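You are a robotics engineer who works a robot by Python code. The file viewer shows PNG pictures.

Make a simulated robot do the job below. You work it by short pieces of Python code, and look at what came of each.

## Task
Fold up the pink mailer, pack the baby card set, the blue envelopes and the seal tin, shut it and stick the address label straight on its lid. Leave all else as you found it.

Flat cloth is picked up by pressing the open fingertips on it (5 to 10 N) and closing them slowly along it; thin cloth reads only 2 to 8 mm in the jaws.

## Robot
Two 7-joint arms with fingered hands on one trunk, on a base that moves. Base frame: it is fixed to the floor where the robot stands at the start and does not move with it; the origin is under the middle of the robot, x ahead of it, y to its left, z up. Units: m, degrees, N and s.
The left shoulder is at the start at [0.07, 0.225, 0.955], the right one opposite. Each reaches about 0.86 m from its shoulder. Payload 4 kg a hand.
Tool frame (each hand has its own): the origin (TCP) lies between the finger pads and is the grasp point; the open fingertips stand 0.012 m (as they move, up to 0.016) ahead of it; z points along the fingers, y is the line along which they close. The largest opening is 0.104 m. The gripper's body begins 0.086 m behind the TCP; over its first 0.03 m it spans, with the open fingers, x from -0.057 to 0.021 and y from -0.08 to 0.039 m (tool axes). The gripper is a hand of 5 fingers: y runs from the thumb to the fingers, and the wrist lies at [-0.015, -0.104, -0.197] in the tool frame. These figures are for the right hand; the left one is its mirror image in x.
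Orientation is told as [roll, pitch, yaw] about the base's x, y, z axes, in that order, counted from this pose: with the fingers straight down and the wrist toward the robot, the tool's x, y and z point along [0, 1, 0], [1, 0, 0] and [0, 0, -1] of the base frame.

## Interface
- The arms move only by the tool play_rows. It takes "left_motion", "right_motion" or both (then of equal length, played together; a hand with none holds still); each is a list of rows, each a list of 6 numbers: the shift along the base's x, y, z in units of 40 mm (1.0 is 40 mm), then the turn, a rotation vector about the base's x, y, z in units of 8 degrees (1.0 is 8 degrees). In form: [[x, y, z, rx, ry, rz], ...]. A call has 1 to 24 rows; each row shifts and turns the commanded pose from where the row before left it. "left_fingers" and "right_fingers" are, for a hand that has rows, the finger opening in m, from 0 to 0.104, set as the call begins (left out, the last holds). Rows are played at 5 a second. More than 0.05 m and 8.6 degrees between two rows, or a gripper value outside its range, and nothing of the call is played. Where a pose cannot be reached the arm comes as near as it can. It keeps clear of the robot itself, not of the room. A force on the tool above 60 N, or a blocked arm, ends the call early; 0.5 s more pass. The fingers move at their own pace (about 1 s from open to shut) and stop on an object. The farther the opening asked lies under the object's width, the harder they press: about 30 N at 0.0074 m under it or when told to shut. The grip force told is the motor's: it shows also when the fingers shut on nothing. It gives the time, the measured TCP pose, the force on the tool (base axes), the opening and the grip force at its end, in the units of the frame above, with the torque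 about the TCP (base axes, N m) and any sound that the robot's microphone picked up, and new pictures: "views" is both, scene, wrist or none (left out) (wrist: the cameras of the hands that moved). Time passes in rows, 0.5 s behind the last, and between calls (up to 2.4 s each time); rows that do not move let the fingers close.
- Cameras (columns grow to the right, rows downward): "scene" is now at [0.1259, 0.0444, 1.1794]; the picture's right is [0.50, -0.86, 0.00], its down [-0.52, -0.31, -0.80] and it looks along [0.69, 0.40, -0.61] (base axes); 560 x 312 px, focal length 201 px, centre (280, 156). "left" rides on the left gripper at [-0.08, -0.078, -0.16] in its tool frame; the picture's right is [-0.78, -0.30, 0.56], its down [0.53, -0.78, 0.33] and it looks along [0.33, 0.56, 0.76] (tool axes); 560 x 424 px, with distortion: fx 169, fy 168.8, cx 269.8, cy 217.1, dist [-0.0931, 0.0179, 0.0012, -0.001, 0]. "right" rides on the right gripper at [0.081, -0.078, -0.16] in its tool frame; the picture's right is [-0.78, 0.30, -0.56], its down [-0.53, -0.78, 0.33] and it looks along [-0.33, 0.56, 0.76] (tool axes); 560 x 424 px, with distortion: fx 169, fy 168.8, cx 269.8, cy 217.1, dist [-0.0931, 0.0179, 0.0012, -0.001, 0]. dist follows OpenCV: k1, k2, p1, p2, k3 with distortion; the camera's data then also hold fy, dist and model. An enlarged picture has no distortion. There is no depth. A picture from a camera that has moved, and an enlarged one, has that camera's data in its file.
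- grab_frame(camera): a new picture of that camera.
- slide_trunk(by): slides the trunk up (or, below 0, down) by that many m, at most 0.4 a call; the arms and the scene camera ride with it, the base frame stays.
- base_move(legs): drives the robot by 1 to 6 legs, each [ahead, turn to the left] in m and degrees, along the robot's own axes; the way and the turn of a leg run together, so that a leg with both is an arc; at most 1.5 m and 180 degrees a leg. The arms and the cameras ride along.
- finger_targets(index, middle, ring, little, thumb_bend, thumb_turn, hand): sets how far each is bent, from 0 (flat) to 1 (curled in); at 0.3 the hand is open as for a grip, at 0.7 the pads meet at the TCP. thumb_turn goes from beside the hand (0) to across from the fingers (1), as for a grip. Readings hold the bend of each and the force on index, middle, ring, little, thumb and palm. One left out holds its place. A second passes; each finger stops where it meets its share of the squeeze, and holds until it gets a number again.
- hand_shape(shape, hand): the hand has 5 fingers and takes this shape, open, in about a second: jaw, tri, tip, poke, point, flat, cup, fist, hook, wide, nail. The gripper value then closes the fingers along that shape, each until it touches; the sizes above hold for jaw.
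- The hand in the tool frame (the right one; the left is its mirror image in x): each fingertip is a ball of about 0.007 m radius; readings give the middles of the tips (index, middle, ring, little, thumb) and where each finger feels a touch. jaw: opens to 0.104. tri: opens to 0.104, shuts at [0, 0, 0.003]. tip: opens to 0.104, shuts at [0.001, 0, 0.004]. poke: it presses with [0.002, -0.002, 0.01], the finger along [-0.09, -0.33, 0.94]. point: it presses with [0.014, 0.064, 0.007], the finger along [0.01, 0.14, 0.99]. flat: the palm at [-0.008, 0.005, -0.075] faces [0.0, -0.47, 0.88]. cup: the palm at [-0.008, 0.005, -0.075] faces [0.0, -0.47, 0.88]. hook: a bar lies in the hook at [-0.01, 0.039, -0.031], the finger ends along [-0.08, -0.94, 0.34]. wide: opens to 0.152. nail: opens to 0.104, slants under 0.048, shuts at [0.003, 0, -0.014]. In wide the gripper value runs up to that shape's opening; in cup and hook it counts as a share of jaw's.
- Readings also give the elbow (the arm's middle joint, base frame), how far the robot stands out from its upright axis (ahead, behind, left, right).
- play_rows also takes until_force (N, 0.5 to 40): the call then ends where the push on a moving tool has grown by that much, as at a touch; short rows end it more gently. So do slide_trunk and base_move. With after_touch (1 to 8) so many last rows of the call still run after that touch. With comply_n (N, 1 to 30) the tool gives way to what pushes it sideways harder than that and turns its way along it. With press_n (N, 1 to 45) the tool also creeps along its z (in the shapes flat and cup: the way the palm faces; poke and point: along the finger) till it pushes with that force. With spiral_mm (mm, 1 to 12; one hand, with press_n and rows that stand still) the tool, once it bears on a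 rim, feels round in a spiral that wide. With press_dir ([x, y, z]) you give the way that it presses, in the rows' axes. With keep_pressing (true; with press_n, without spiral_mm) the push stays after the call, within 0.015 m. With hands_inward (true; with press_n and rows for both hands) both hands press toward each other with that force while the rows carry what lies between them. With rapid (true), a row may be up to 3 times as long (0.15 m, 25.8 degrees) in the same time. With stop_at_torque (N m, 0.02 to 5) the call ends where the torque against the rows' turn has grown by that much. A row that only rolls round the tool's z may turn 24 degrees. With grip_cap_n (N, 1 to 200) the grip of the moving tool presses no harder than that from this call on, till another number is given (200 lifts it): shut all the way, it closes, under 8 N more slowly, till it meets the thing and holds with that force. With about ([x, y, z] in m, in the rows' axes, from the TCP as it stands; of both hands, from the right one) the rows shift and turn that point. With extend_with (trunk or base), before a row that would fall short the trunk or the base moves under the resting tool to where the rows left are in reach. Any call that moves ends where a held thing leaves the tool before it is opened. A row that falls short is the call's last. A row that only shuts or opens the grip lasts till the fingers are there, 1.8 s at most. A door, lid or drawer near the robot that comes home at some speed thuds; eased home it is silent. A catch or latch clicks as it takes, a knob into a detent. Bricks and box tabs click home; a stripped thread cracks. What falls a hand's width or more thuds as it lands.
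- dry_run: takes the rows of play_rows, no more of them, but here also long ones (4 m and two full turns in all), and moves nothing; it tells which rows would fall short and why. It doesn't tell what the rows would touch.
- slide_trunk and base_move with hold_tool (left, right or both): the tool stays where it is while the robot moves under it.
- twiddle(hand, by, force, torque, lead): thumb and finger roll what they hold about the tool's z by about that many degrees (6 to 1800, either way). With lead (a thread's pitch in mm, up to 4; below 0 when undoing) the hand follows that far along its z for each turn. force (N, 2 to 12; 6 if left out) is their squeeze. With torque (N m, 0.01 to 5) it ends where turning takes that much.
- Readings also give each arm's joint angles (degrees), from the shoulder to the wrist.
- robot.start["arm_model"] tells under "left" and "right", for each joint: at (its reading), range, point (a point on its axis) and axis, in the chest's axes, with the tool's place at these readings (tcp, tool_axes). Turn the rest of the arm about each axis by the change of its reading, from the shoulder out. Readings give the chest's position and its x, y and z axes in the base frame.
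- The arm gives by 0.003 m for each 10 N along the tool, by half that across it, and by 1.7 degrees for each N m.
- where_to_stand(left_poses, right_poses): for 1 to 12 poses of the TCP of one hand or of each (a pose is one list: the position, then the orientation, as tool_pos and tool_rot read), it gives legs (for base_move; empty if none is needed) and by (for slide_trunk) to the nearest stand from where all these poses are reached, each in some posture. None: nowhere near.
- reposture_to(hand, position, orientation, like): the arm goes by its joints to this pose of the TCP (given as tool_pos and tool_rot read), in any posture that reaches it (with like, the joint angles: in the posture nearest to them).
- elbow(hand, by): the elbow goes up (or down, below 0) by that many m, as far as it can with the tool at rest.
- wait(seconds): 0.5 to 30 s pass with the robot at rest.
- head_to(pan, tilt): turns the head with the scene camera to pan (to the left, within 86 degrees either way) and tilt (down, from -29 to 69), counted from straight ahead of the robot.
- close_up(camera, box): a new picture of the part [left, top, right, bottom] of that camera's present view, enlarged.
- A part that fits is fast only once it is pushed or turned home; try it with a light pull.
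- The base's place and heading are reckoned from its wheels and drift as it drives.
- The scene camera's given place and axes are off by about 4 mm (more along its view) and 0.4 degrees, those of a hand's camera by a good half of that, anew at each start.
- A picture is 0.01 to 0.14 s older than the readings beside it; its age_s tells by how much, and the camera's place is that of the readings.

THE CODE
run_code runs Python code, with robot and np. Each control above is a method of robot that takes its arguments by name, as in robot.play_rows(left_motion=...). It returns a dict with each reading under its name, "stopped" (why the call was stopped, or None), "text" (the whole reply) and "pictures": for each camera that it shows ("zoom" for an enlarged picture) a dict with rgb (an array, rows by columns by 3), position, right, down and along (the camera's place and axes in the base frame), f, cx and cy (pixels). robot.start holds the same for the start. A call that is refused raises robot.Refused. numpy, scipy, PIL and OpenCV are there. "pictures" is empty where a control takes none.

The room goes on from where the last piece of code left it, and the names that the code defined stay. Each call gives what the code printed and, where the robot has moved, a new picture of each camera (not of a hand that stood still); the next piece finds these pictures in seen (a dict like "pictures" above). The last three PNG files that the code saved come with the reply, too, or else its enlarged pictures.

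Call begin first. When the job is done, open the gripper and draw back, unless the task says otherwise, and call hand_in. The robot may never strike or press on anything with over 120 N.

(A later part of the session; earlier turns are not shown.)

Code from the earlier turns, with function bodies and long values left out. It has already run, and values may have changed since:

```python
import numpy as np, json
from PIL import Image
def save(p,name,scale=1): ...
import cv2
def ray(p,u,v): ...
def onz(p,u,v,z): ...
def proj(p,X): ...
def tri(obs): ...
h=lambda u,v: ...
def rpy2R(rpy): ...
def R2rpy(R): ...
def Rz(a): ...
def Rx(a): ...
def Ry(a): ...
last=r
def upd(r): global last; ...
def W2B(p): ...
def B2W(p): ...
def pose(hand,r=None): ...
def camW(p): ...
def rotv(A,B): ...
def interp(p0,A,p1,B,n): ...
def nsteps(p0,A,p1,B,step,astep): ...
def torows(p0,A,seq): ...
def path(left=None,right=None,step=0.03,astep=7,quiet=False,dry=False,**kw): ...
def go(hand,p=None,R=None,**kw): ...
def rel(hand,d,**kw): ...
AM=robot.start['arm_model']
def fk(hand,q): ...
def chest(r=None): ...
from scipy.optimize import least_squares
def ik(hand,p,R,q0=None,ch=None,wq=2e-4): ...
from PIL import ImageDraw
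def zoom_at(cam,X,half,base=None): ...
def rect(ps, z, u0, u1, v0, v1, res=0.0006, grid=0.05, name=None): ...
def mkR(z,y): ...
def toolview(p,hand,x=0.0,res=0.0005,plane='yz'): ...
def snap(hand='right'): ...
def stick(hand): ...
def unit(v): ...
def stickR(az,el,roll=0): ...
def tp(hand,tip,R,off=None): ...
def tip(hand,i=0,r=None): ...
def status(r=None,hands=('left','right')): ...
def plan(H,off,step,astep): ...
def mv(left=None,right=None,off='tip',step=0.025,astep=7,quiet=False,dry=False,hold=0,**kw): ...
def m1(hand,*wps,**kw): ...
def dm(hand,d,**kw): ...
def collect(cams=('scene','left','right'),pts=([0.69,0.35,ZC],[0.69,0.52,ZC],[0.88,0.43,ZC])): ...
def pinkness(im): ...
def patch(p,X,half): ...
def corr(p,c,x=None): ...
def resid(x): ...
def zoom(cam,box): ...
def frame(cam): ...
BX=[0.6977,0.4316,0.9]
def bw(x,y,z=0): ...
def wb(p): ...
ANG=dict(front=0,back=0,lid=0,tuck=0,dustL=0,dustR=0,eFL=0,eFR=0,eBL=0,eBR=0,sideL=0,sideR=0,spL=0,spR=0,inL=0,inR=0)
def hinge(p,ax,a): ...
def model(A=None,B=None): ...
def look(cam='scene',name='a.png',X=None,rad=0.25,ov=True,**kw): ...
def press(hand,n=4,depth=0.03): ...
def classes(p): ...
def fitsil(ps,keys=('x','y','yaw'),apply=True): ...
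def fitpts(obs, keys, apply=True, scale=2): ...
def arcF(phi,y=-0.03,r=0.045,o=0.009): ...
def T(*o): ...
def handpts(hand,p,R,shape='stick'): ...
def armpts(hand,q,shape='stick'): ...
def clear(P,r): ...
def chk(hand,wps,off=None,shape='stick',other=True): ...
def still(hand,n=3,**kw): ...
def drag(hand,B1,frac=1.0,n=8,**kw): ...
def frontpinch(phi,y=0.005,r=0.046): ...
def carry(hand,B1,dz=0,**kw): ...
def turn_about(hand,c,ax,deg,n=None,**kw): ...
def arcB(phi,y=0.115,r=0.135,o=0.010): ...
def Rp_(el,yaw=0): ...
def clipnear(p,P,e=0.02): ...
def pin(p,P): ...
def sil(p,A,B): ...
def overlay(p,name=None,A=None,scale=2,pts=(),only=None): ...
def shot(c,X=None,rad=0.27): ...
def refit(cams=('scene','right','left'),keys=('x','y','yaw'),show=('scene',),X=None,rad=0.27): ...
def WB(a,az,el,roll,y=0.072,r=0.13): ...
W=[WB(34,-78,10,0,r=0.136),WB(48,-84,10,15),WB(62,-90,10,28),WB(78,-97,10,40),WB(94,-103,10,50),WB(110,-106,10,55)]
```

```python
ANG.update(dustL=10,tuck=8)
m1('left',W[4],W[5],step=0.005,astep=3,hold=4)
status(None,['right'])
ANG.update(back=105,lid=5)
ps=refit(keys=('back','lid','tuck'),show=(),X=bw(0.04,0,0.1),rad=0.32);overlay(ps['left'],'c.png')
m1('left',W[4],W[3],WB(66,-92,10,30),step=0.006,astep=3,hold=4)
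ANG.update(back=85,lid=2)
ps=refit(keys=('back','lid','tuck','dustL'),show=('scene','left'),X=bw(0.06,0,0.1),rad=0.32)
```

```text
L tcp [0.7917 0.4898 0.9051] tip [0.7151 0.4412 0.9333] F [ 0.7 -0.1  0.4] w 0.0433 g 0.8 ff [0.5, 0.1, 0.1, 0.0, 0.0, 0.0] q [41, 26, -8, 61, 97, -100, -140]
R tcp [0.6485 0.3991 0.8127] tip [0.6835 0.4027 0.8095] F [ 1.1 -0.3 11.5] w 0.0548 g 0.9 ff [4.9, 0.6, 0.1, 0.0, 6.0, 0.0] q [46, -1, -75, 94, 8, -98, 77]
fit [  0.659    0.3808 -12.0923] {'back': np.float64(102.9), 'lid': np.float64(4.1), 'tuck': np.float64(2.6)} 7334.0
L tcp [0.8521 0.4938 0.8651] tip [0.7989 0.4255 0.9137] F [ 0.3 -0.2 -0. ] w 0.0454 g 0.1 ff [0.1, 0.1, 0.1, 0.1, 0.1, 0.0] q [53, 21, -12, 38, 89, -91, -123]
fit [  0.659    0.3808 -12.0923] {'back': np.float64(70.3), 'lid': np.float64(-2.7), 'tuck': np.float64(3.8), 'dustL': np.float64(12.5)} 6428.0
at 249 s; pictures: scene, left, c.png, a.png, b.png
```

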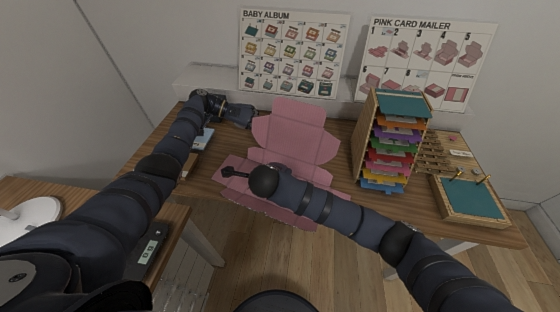

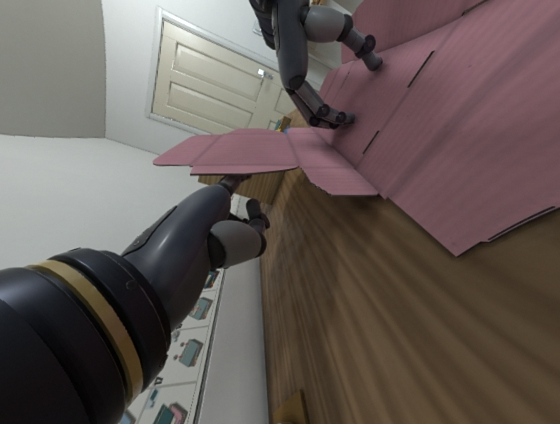

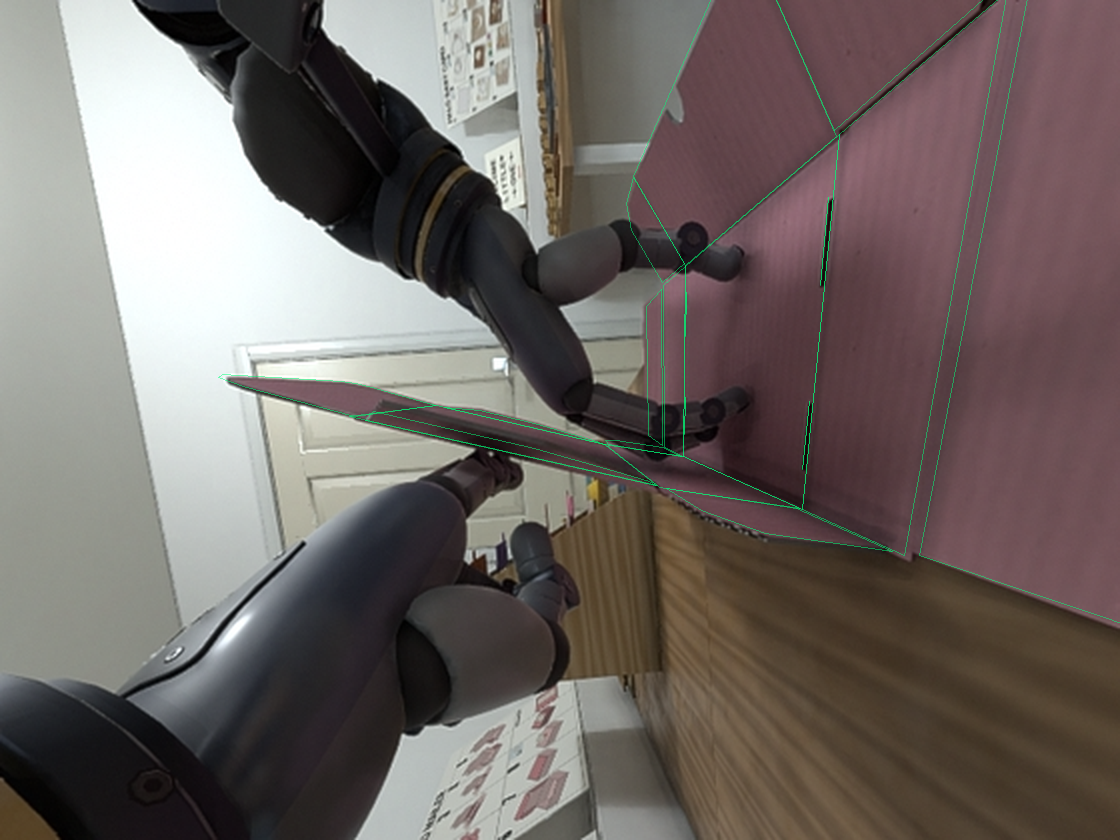

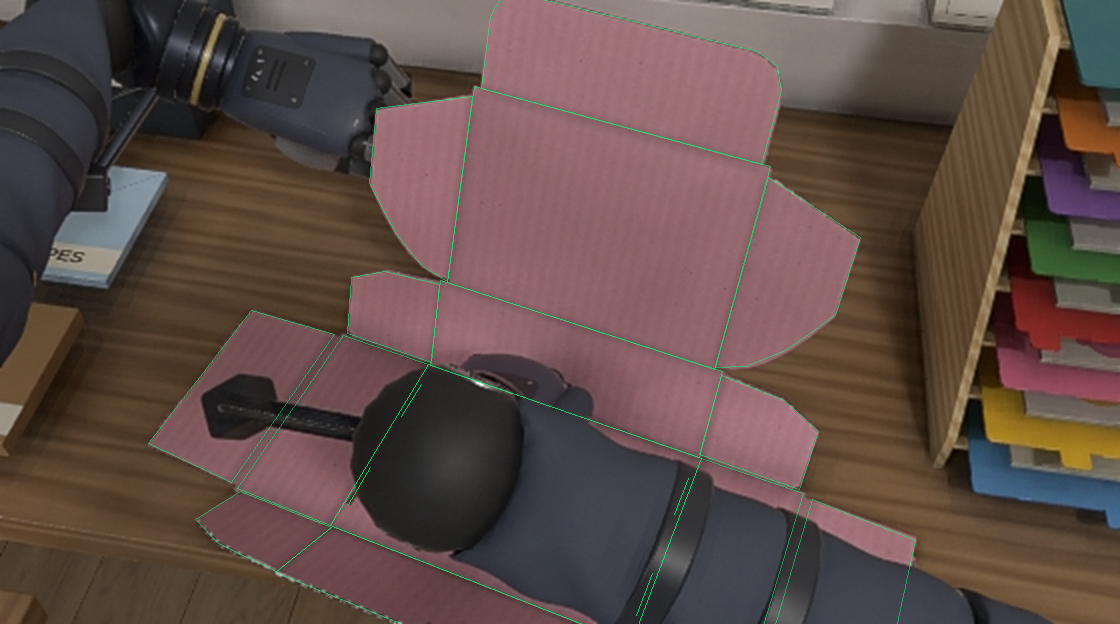

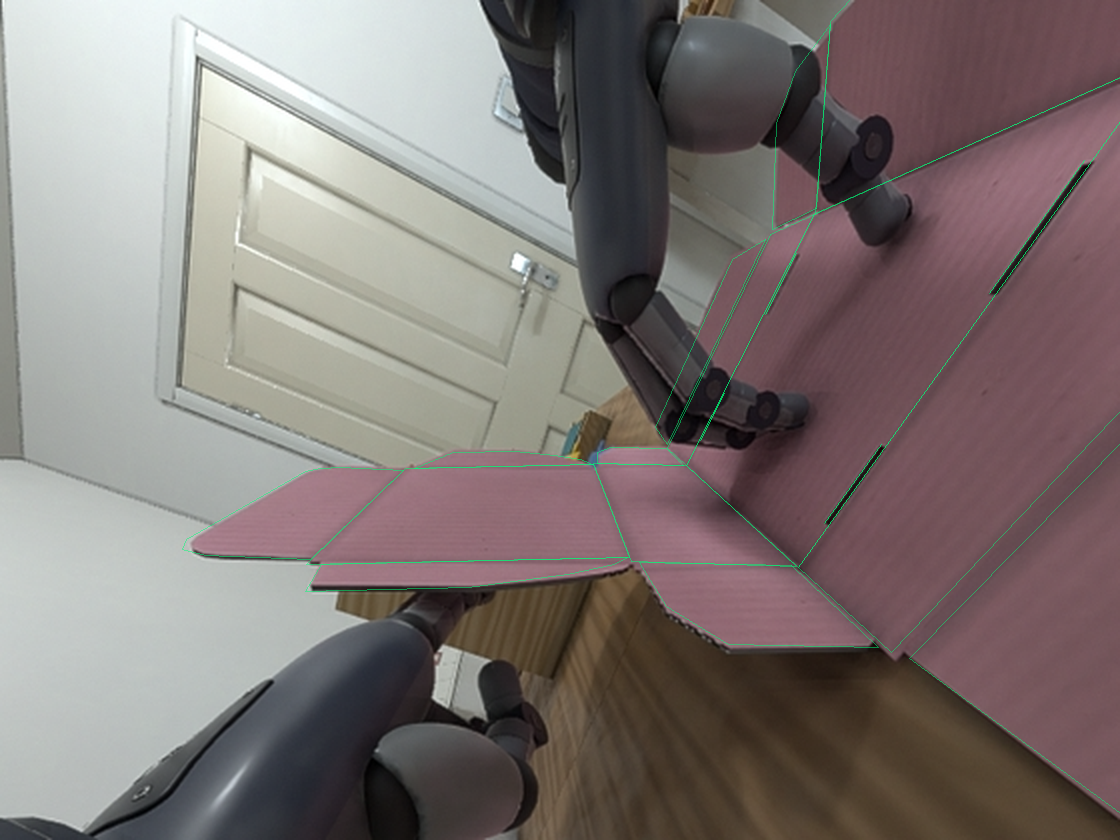

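```python
dm('right',[0,0,0.012],quiet=True)
m1('right',(bw(-0.038,0.02,0.024),Rp_(85,BX[2]+5)),off='tcp',right_fingers=0.02,step=0.01,hold=3)
def hold(hand,n=12,depth=0.02):
    dm(hand,[0,0,-depth],step=0.003,until_force=2.0,quiet=True)
    return still(hand,8,press_n=n,press_dir=[0,0,-1],keep_pressing=True)
hold('right')
W2=[WB(80,-97,10,40),WB(96,-103,10,50),WB(112,-106,10,55),WB(127,-107,10,60,r=0.125)]
chk('left',W2[2:])
m1('left',*W2,step=0.006,astep=3,hold=5)
status(None,['right'])
ANG.update(back=120,lid=5)
ps=refit(keys=('x','y','yaw','back','lid'),show=(),X=bw(0.0,0,0.1),rad=0.32);overlay(ps['left'],'c.png')
m1('left',*W2[::-1][1:],WB(72,-94,10,35),step=0.007,astep=3,hold=4)
ANG.update(back=85,lid=0)
ps=refit(keys=('x','y','yaw','back','lid','dustL'),show=('scene','left'),X=bw(0.06,0,0.1),rad=0.32)
```

```text
R tcp [0.6272 0.4084 0.8254] tip [0.6444 0.4118 0.8218] F [-0.2 -0.1 -0.1] w 0.0221 g 0.1 ff [0.1, 0.0, 0.1, 0.0, 0.0, 0.0] q [48, -3, -82, 97, 6, -104, 88]
R tcp [0.6264 0.4063 0.816 ] tip [0.6435 0.4097 0.8124] F [-1.1 -0.2  0.4] w 0.0202 g 0.1 ff [0.0, 0.0, 0.0, 0.0, 0.5, 0.0] q [53, -2, -88, 96, 11, -102, 94]
  >> stopped in row 5 (right hand): the force on the tool changed by as much as was asked; the commanded pose now lies on the row's line, as far along as the tool got ["stopped in row 5 (right hand): the force on the tool changed by as much as was asked; the commanded pose now lies on the row's line, as far along as the tool got"]
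R tcp [0.6255 0.408  0.8154] tip [0.6426 0.4115 0.8118] F [-1.9 -0.9 10.7] w 0.021 g 0.0 ff [0.1, 0.1, 0.1, 0.0, 12.7, 0.1] q [52, -2, -87, 96, 11, -102, 93]
[0.701 0.445 0.926] [40, 26, -7, 62, 97, -100, -140] err 0.000 0.0 {} other 0.051
[0.674 0.451 0.908] [34, 27, -5, 68, 99, -99, -144] err 0.000 0.0 {'goods': (0.027, 13)} other 0.030
L tcp [0.7661 0.4926 0.8904] tip [0.6812 0.4514 0.9004] F [ 1.3 -0.5  1. ] w 0.0425 g 1.4 ff [3.3, 0.1, 0.1, 0.0, 0.0, 0.0] q [34, 26, -4, 67, 98, -100, -144]
R tcp [0.6286 0.4074 0.8173] tip [0.6458 0.4109 0.8138] F [ 2.4 -0.2 12.8] w 0.0215 g 0.1 ff [0.0, 2.8, 0.0, 0.1, 15.3, 0.0] q [52, -2, -87, 96, 10, -102, 93]
fit [ 0.6529  0.3837 -9.1599] {'back': np.float64(118.9), 'lid': np.float64(4.2)} 7056.0
L tcp [0.8368 0.5043 0.877 ] tip [0.7777 0.4367 0.9208] F [ 0.  -0.1 -0. ] w 0.0451 g 0.0 ff [0.1, 0.0, 0.0, 0.0, 0.0, 0.0] q [49, 23, -10, 46, 90, -94, -124]
fit [ 0.6552  0.3861 -9.0767] {'back': np.float64(88.3), 'lid': np.float64(1.6), 'dustL': np.float64(15.3)} 6630.0
at 269 s; pictures: scene, right, left, c.png, a.png, b.png
```

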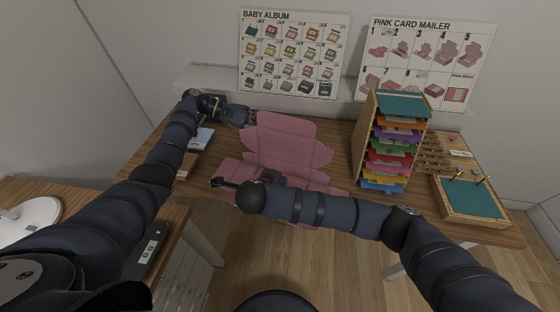

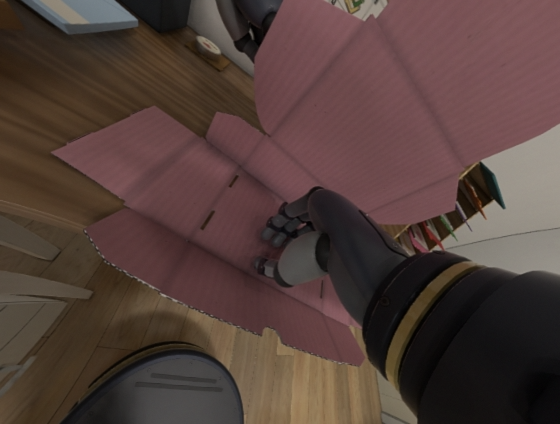

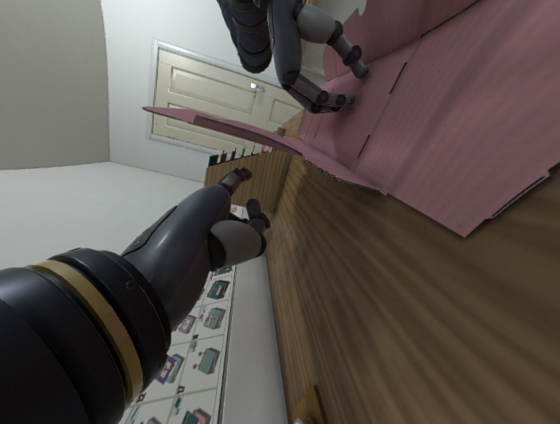

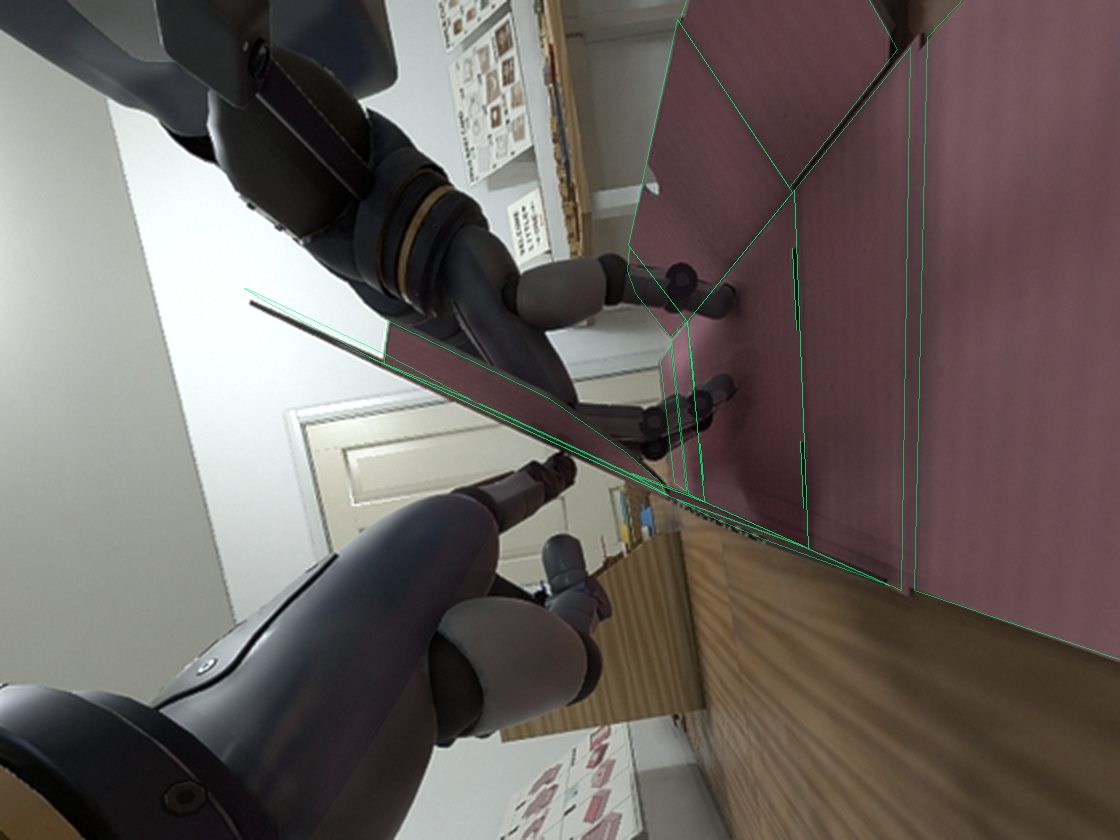

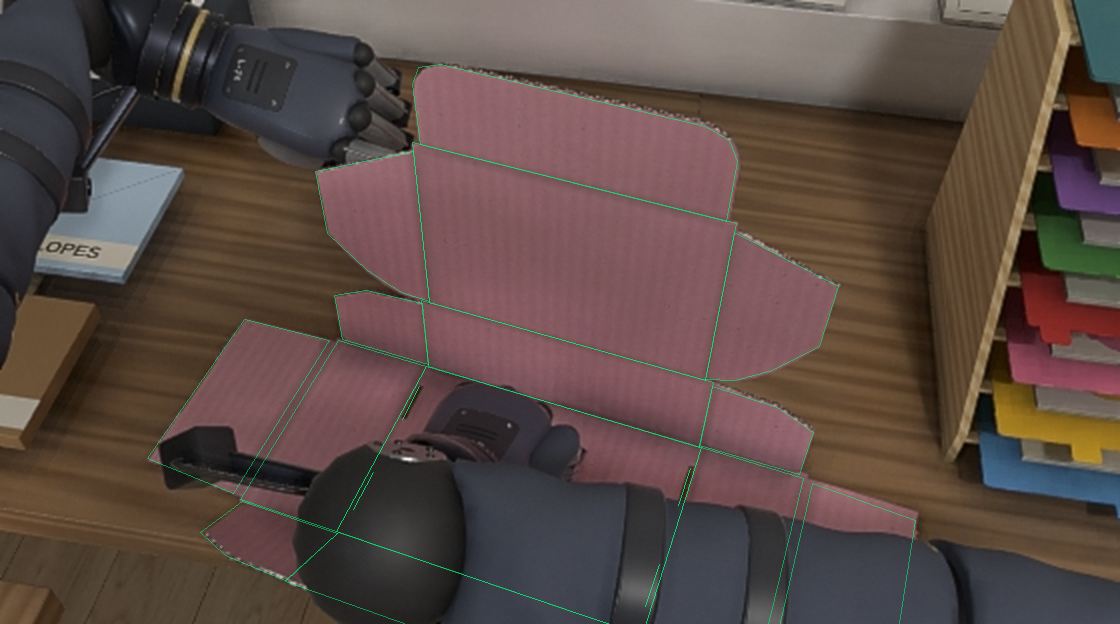

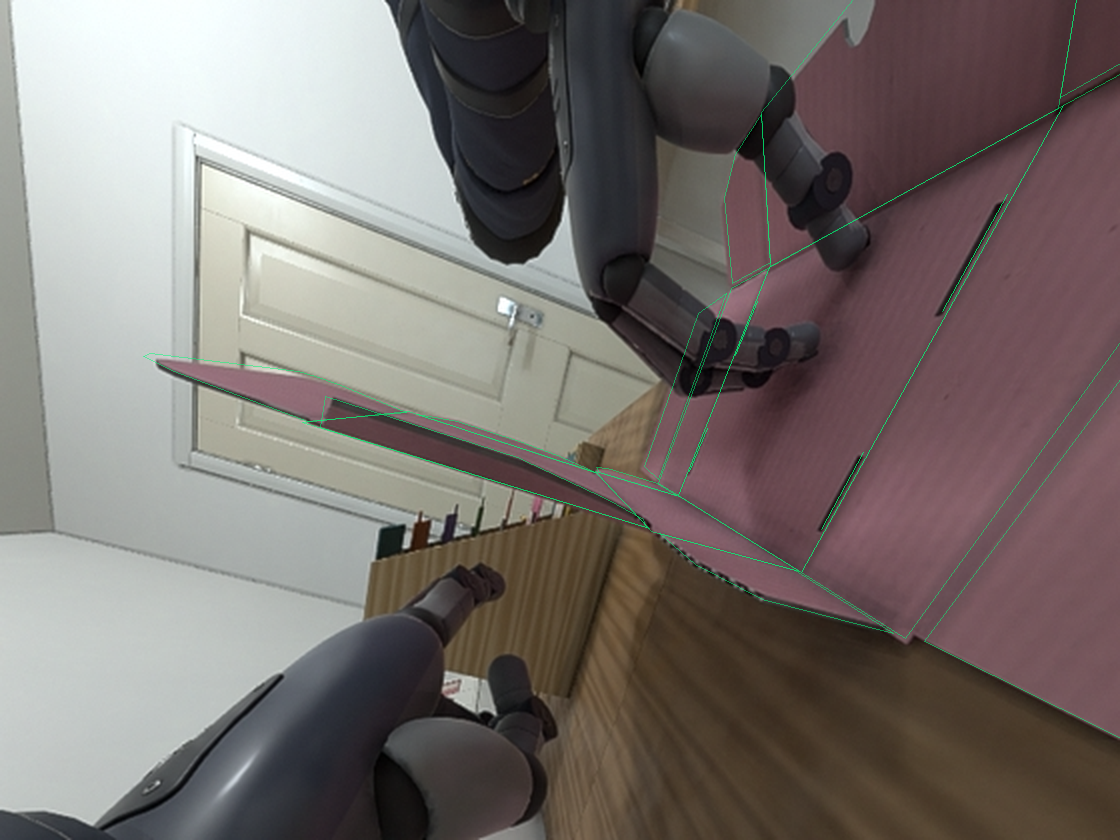

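```python
dm('right',[0,0,0.012],quiet=True)
m1('right',(bw(-0.012,0.0,0.024),Rp_(90,BX[2]+5)),off='tcp',right_fingers=0.06,step=0.01,hold=3,quiet=True)
hold('right')
def earP(which,th,r=0.045,z=0.035,o=0.009):
    sx=1 if which[0]=='B' else -1;sy=1 if which[1]=='L' else -1
    c,s_=np.cos(np.radians(th)),np.sin(np.radians(th))
    return bw(sx*(0.066-r*s_+o*c),sy*(0.093+r*c+o*s_),z)
def SR(az,el,roll=0): return stickR(az+BX[2],el,roll)
pre=[(bw(0.115,0.17,0.115),SR(-85,20,15)),(bw(0.10,0.165,0.045),SR(-83,33)),(earP('BL',-12),SR(-83,33))]
sw=[(earP('BL',t),SR(az,33)) for t,az in [(5,-83),(20,-82),(35,-80),(50,-76),(65,-72),(80,-68),(95,-66),(108,-66),(117,-66)]]
chk('left',pre+sw[::2])
```

```text
R tcp [0.6446 0.3889 0.8147] tip [0.682  0.3921 0.8107] F [0.8 0.1 0.7] w 0.0592 g 0.1 ff [0.1, 0.4, 0.1, 0.0, 0.1, 0.1] q [53, 2, -83, 96, 16, -97, 86]
  >> stopped in row 6 (right hand): the force on the tool changed by as much as was asked; the commanded pose now lies on the row's line, as far along as the tool got ["stopped in row 6 (right hand): the force on the tool changed by as much as was asked; the commanded pose now lies on the row's line, as far along as the tool got"]
R tcp [0.646  0.388  0.8131] tip [0.6834 0.3912 0.8092] F [ 0.5 -1.1 10.6] w 0.0602 g 0.0 ff [0.0, 6.3, 0.0, 0.0, 5.5, 0.1] q [53, 2, -83, 96, 16, -97, 86]
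[0.796 0.536 0.916] [72, 26, -18, 7, 76, -100, -128] err 0.003 0.9 {} other 0.124
[0.78  0.533 0.846] [71, 23, -14, 3, 58, -96, -116] err 0.007 2.2 {'table': (0.028, 25), 'goods': (0.03, 26)} other 0.111
[0.76  0.506 0.836] [70, 20, 15, 3, 30, -97, -116] err 0.018 5.7 {'table': (0.015, 25)} other 0.103
[0.747 0.512 0.836] [69, 20, 42, 3, 3, -99, -117] err 0.022 7.0 {'table': (0.014, 25), 'goods': (0.033, 21)} other 0.109
[0.723 0.512 0.836] [69, 21, 67, 3, -21, -101, -117] err 0.036 11.2 {'table': (0.01, 25), 'goods': (0.022, 21)} other 0.113
[0.703 0.5   0.836] [67, 22, 83, 3, -34, -102, -112] err 0.057 17.9 {'table': (0.003, 25), 'goods': (0.014, 21)} other 0.113
[0.691 0.48  0.836] [66, 21, 90, 3, -39, -102, -107] err 0.074 23.2 {'table': (-0.006, 29), 'goods': (0.008, 16)} other 0.106
[0.689 0.462 0.836] [66, 19, 92, 3, -41, -102, -106] err 0.077 24.3 {'table': (-0.008, 29), 'goods': (0.007, 16)} other 0.096
at 274 s; pictures: scene, right
```

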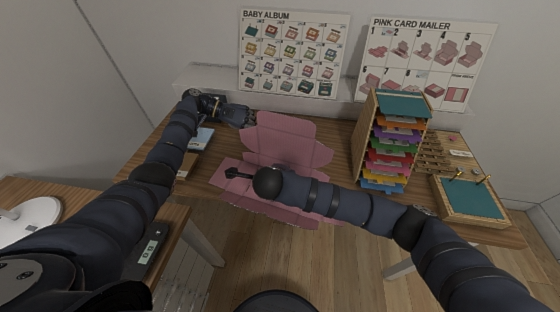

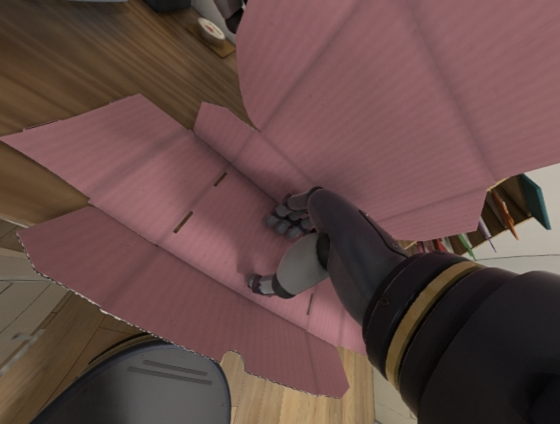

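```python
def ik(hand,p,R,q0=None,ch=None,wq=2e-4):
    c,C=ch or chest();pl=C.T@(np.array(p)-c);Rl=C.T@R
    rg=np.array(AM[hand]['range']);rg[3,0]=14;q0=np.clip(np.array(q0 if q0 is not None else last[hand+'_joint angles'],float),rg[:,0]+1.1,rg[:,1]-1.1)
    def f(q):
        a,B,_,_=fk(hand,q);return np.r_[a-pl,np.radians(rotv(B,Rl))*0.2,wq*np.radians(q-q0)]
    s=least_squares(f,q0,bounds=(rg[:,0]+1,rg[:,1]-1),x_scale=50,max_nfev=60)
    e=f(s.x);return s.x,np.linalg.norm(e[:3]),np.degrees(np.linalg.norm(e[3:6])/0.2)
ps=refit(keys=('x','y','yaw','back'),show=(),X=bw(0.0,0,0.06))
pre=[(bw(0.105,0.165,0.12),SR(-74,18,15)),(bw(0.10,0.165,0.045),SR(-68,33)),(earP('BL',-18),SR(-68,33))]
sw=[(earP('BL',t),SR(az,33)) for t,az in [(0,-70),(20,-72),(35,-72),(50,-70),(65,-68),(80,-66),(95,-64),(108,-64),(117,-64)]]
chk('left',pre+sw[::2])
```

```text
fit [ 0.6566  0.3851 -8.7513] {'back': np.float64(88.9)} 5247.0
[0.786 0.532 0.922] [47, 33, -8, 49, 85, -96, -102] err 0.000 0.0 {} other 0.145
[0.781 0.533 0.846] [40, 34, -11, 59, 74, -92, -80] err 0.000 0.0 {'table': (0.029, 25), 'goods': (0.036, 26)} other 0.157
[0.764 0.503 0.836] [34, 33, -10, 68, 73, -90, -75] err 0.000 0.0 {'table': (0.019, 25)} other 0.135
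[0.752 0.51  0.836] [34, 34, -10, 68, 75, -92, -77] err 0.000 0.0 {'table': (0.019, 25)} other 0.133
[0.724 0.511 0.836] [29, 36, -9, 74, 76, -93, -76] err 0.000 0.0 {'table': (0.019, 25)} other 0.121
[0.704 0.499 0.836] [21, 36, -5, 85, 76, -91, -69] err 0.000 0.0 {'table': (0.019, 25)} other 0.104
[0.692 0.479 0.836] [16, 36, -3, 93, 74, -88, -62] err 0.000 0.0 {'table': (0.019, 25)} other 0.084
[0.69  0.461 0.836] [16, 34, -5, 95, 72, -87, -59] err 0.000 0.0 {'table': (0.019, 25)} other 0.070
at 274 s; pictures: 416_zoom.png, 418_zoom.png, 420_zoom.png
```

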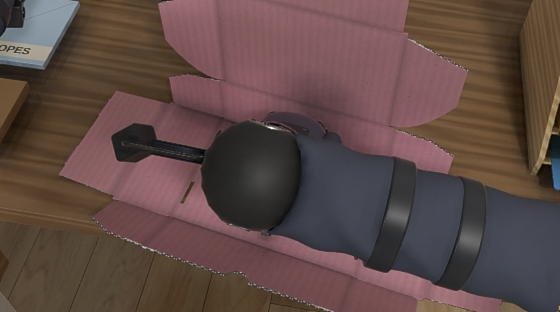

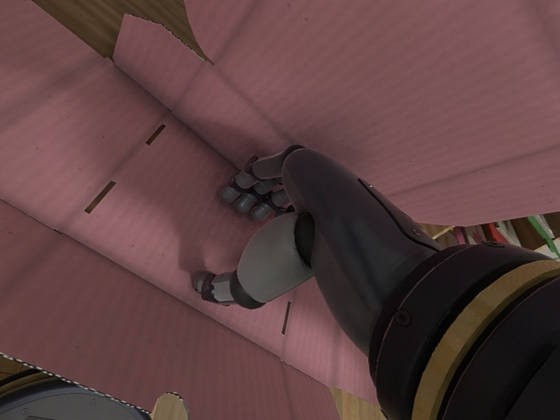

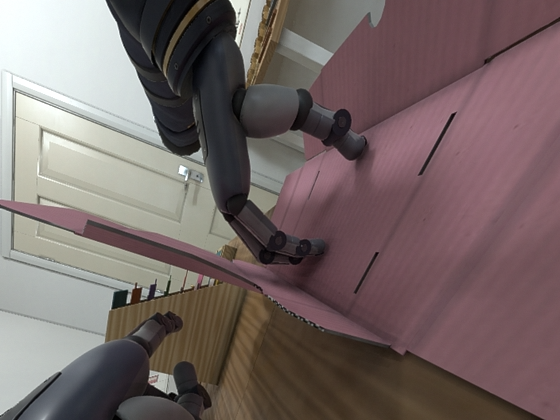

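```python
m1('left',*pre,step=0.015,quiet=True)
m1('left',*sw[:5],step=0.005,astep=3,hold=2)
m1('left',*sw[5:],step=0.005,astep=3,hold=4)
print(wb(tip('left')))
ANG['eBL']=112
ps=refit(keys=('x','y','yaw','back'),show=('scene','right','left'),X=bw(0.03,0.08,0.04),rad=0.16)
```

```text
L tcp [0.694  0.5968 0.8048] tip [0.7081 0.4972 0.8451] F [ 0.1 -0.   0.5] w 0.0513 g 0.3 ff [0.6, 0.1, 0.0, 0.0, 0.1, 0.1] q [22, 39, -8, 84, 78, -88, -69]
L tcp [0.6725 0.5542 0.8052] tip [0.6856 0.4567 0.8395] F [ 0.3  0.6 -0. ] w 0.0476 g 0.1 ff [0.5, 0.0, 0.0, 0.0, 0.1, 0.0] q [16, 37, -8, 96, 75, -84, -58]
[0.0177 0.0751 0.038 ]
fit [ 0.6558  0.3852 -7.647 ] {'back': np.float64(82.3)} 4668.0
at 286 s; pictures: scene, left, a.png, b.png, c.png
```

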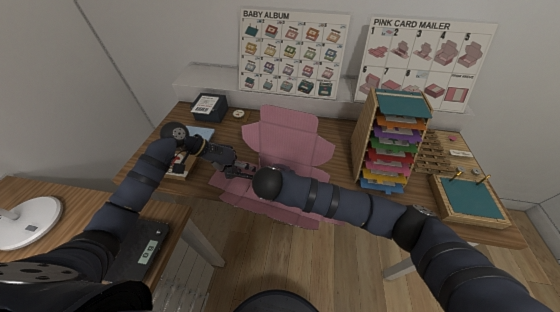

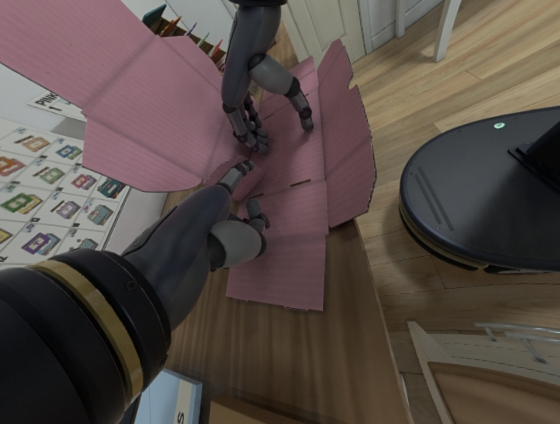

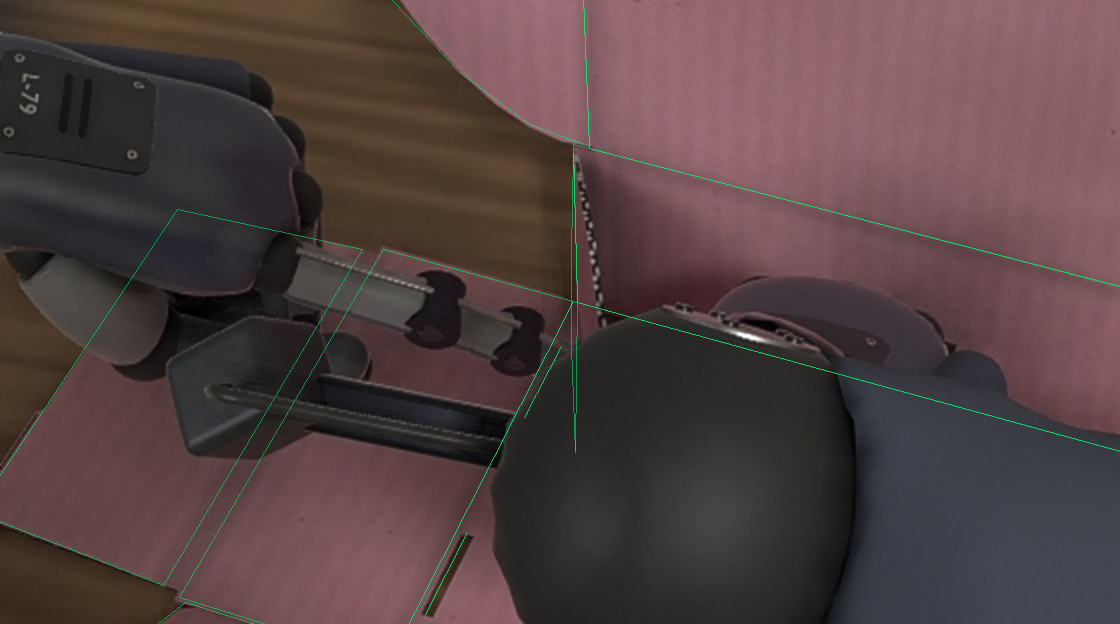

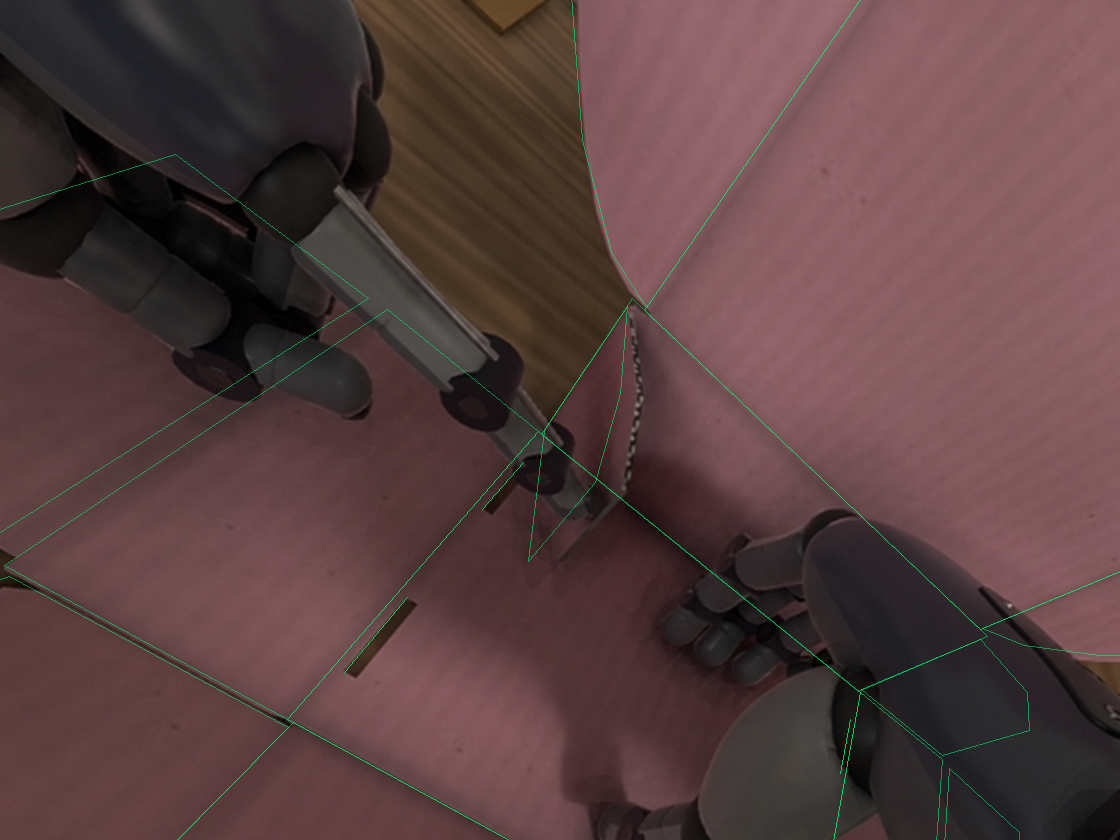

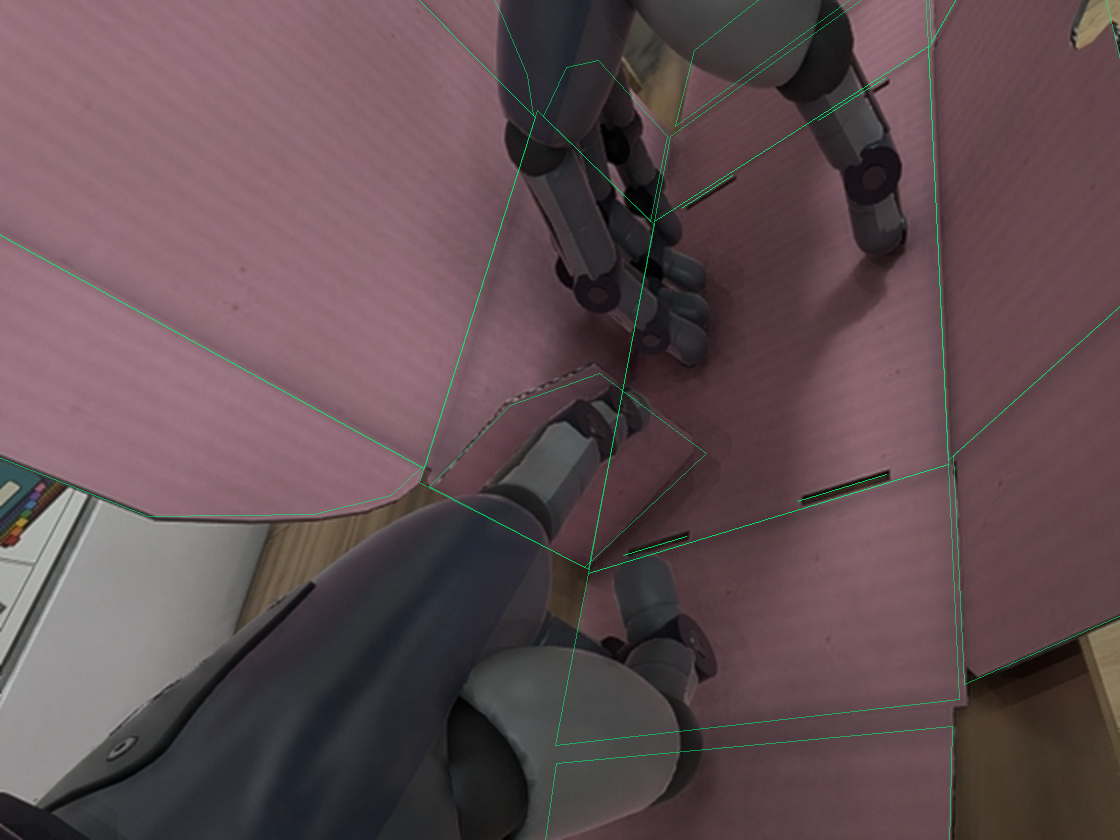

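```python
m1('left',(bw(0.015,0.125,0.04),None),(bw(0.0,0.17,0.07),SR(-60,40)),step=0.008,hold=3)
ANG['eBL']=90
ps=refit(keys=('x','y','yaw','back'),show=('scene','right'),X=bw(0.03,0.08,0.04),rad=0.16)
```

```text
L tcp [0.6529 0.6477 0.8522] tip [0.6801 0.5533 0.8714] F [-0.4 -0.2  0.2] w 0.0458 g 0.0 ff [0.0, 0.0, 0.0, 0.0, 0.1, 0.0] q [14, 48, 0, 98, 79, -90, -54]
fit [ 0.6551  0.3857 -7.7427] {'back': np.float64(81.4)} 5653.0
at 289 s; pictures: scene, right, left, a.png, b.png
```

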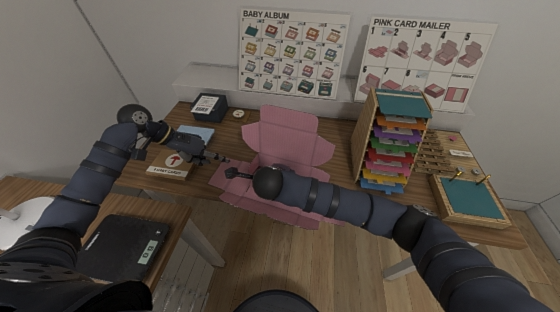

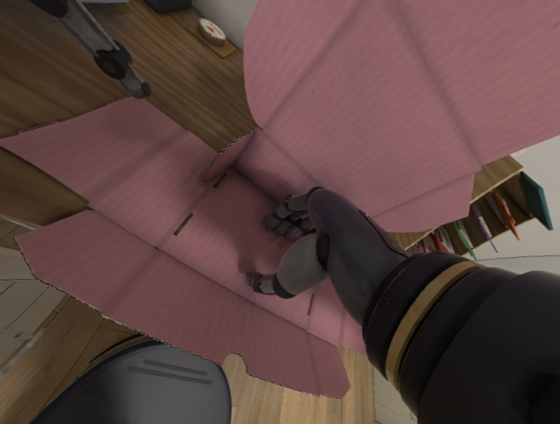

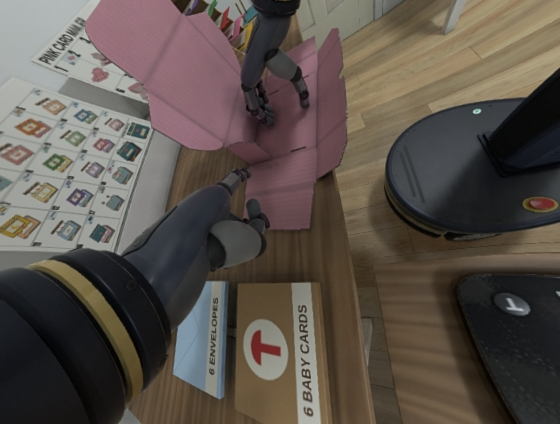

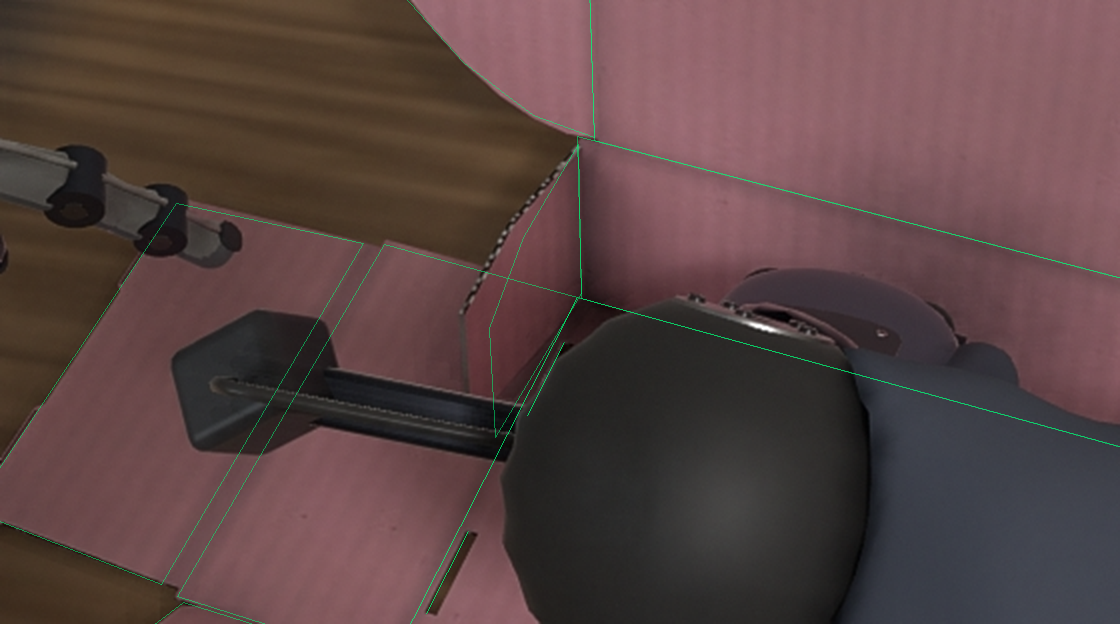

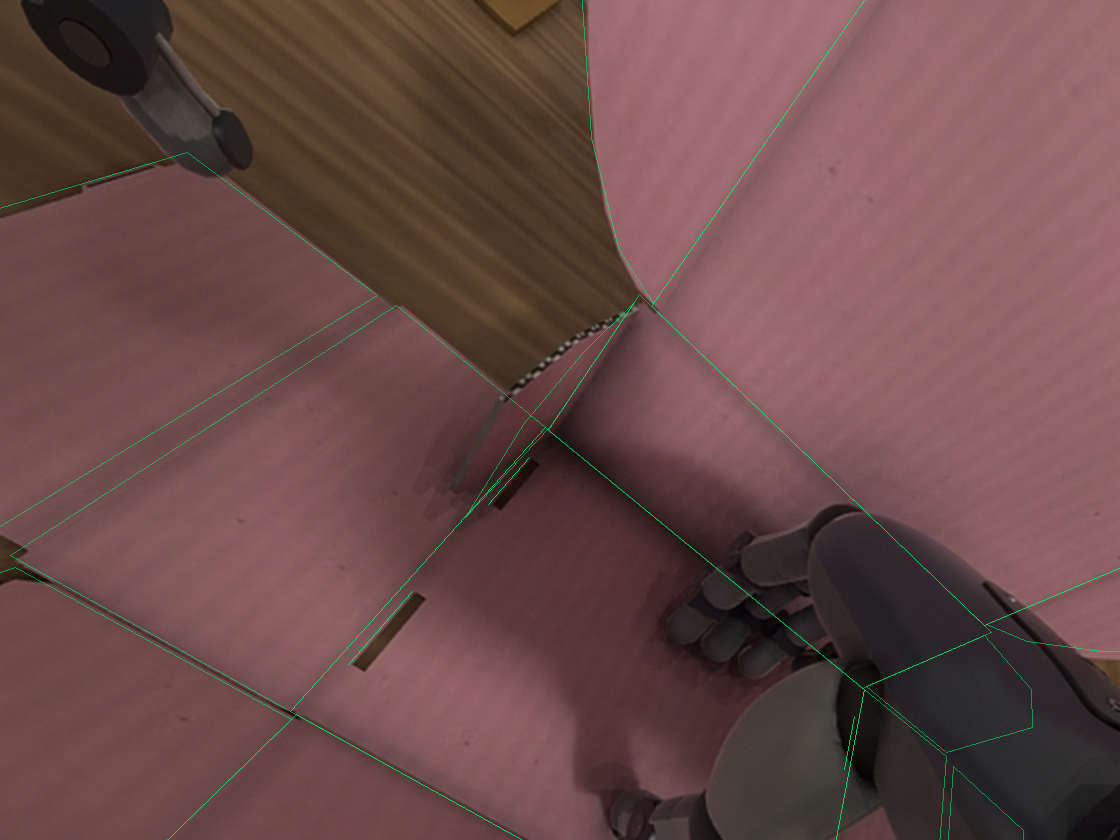

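```python
ANG['eBL']=81
dm('right',[0,0,0.03],quiet=True)
m1('left',(bw(-0.03,0.19,0.12),SR(-50,45)),quiet=True)
upd(robot.base_move(legs=[[-0.08,0]],hold_tool='both'));status();print(B2W(last['right_elbow']),B2W(last['left_elbow']),chest()[0])
upd(robot.head_to(pan=10,tilt=48))
ps=refit(keys=('x','y','yaw','back','front'),show=('scene',),X=bw(0.0,0,0.06))
Wf=[(arcF(a,y=0.02,r=0.047),SR(-25,40)) for a in (10,40,70,100,125)]
chk('left',Wf)
```

```text
L tcp [0.6081 0.6663 0.9088] tip [0.6514 0.5768 0.9198] F [-1.  -0.2  0. ] w 0.0458 g 0.1 ff [0.1, 0.0, 0.0, 0.0, 0.0, 0.1] q [27, 51, -7, 95, 75, -94, -42]
R tcp [0.6463 0.3877 0.8374] tip [0.6838 0.3914 0.8329] F [ 0.1 -0.  -0.4] w 0.0589 g 0.0 ff [0.0, 0.1, 0.0, 0.1, 0.0, 0.1] q [59, 1, -77, 84, 21, -89, 78]
[0.4469 0.0844 1.0062] [0.297  0.7742 0.9982] [0.1002 0.3029 1.1764]
fit [ 0.6566  0.3854 -7.9008] {'back': np.float64(81.9), 'front': np.float64(34.5)} 7297.0
[0.547 0.421 0.801] [-11, 34, -13, 132, 30, -75, 1] err 0.000 0.0 {'table': (0.03, 22)} other 0.097
[0.553 0.42  0.825] [-8, 34, -12, 134, 33, -79, 3] err 0.000 0.0 {'table': (0.033, 22)} other 0.080
[0.57  0.418 0.843] [-2, 33, -12, 133, 34, -84, 3] err 0.000 0.0 {'table': (0.037, 22)} other 0.055
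[0.593 0.414 0.849] [3, 31, -13, 130, 35, -86, 2] err 0.000 0.0 {} other 0.034
[0.613 0.412 0.845] [6, 30, -15, 126, 35, -85, 1] err 0.000 0.0 {'table': (0.037, 22)} other 0.020
at 295 s; pictures: scene, right, left, a.png
```

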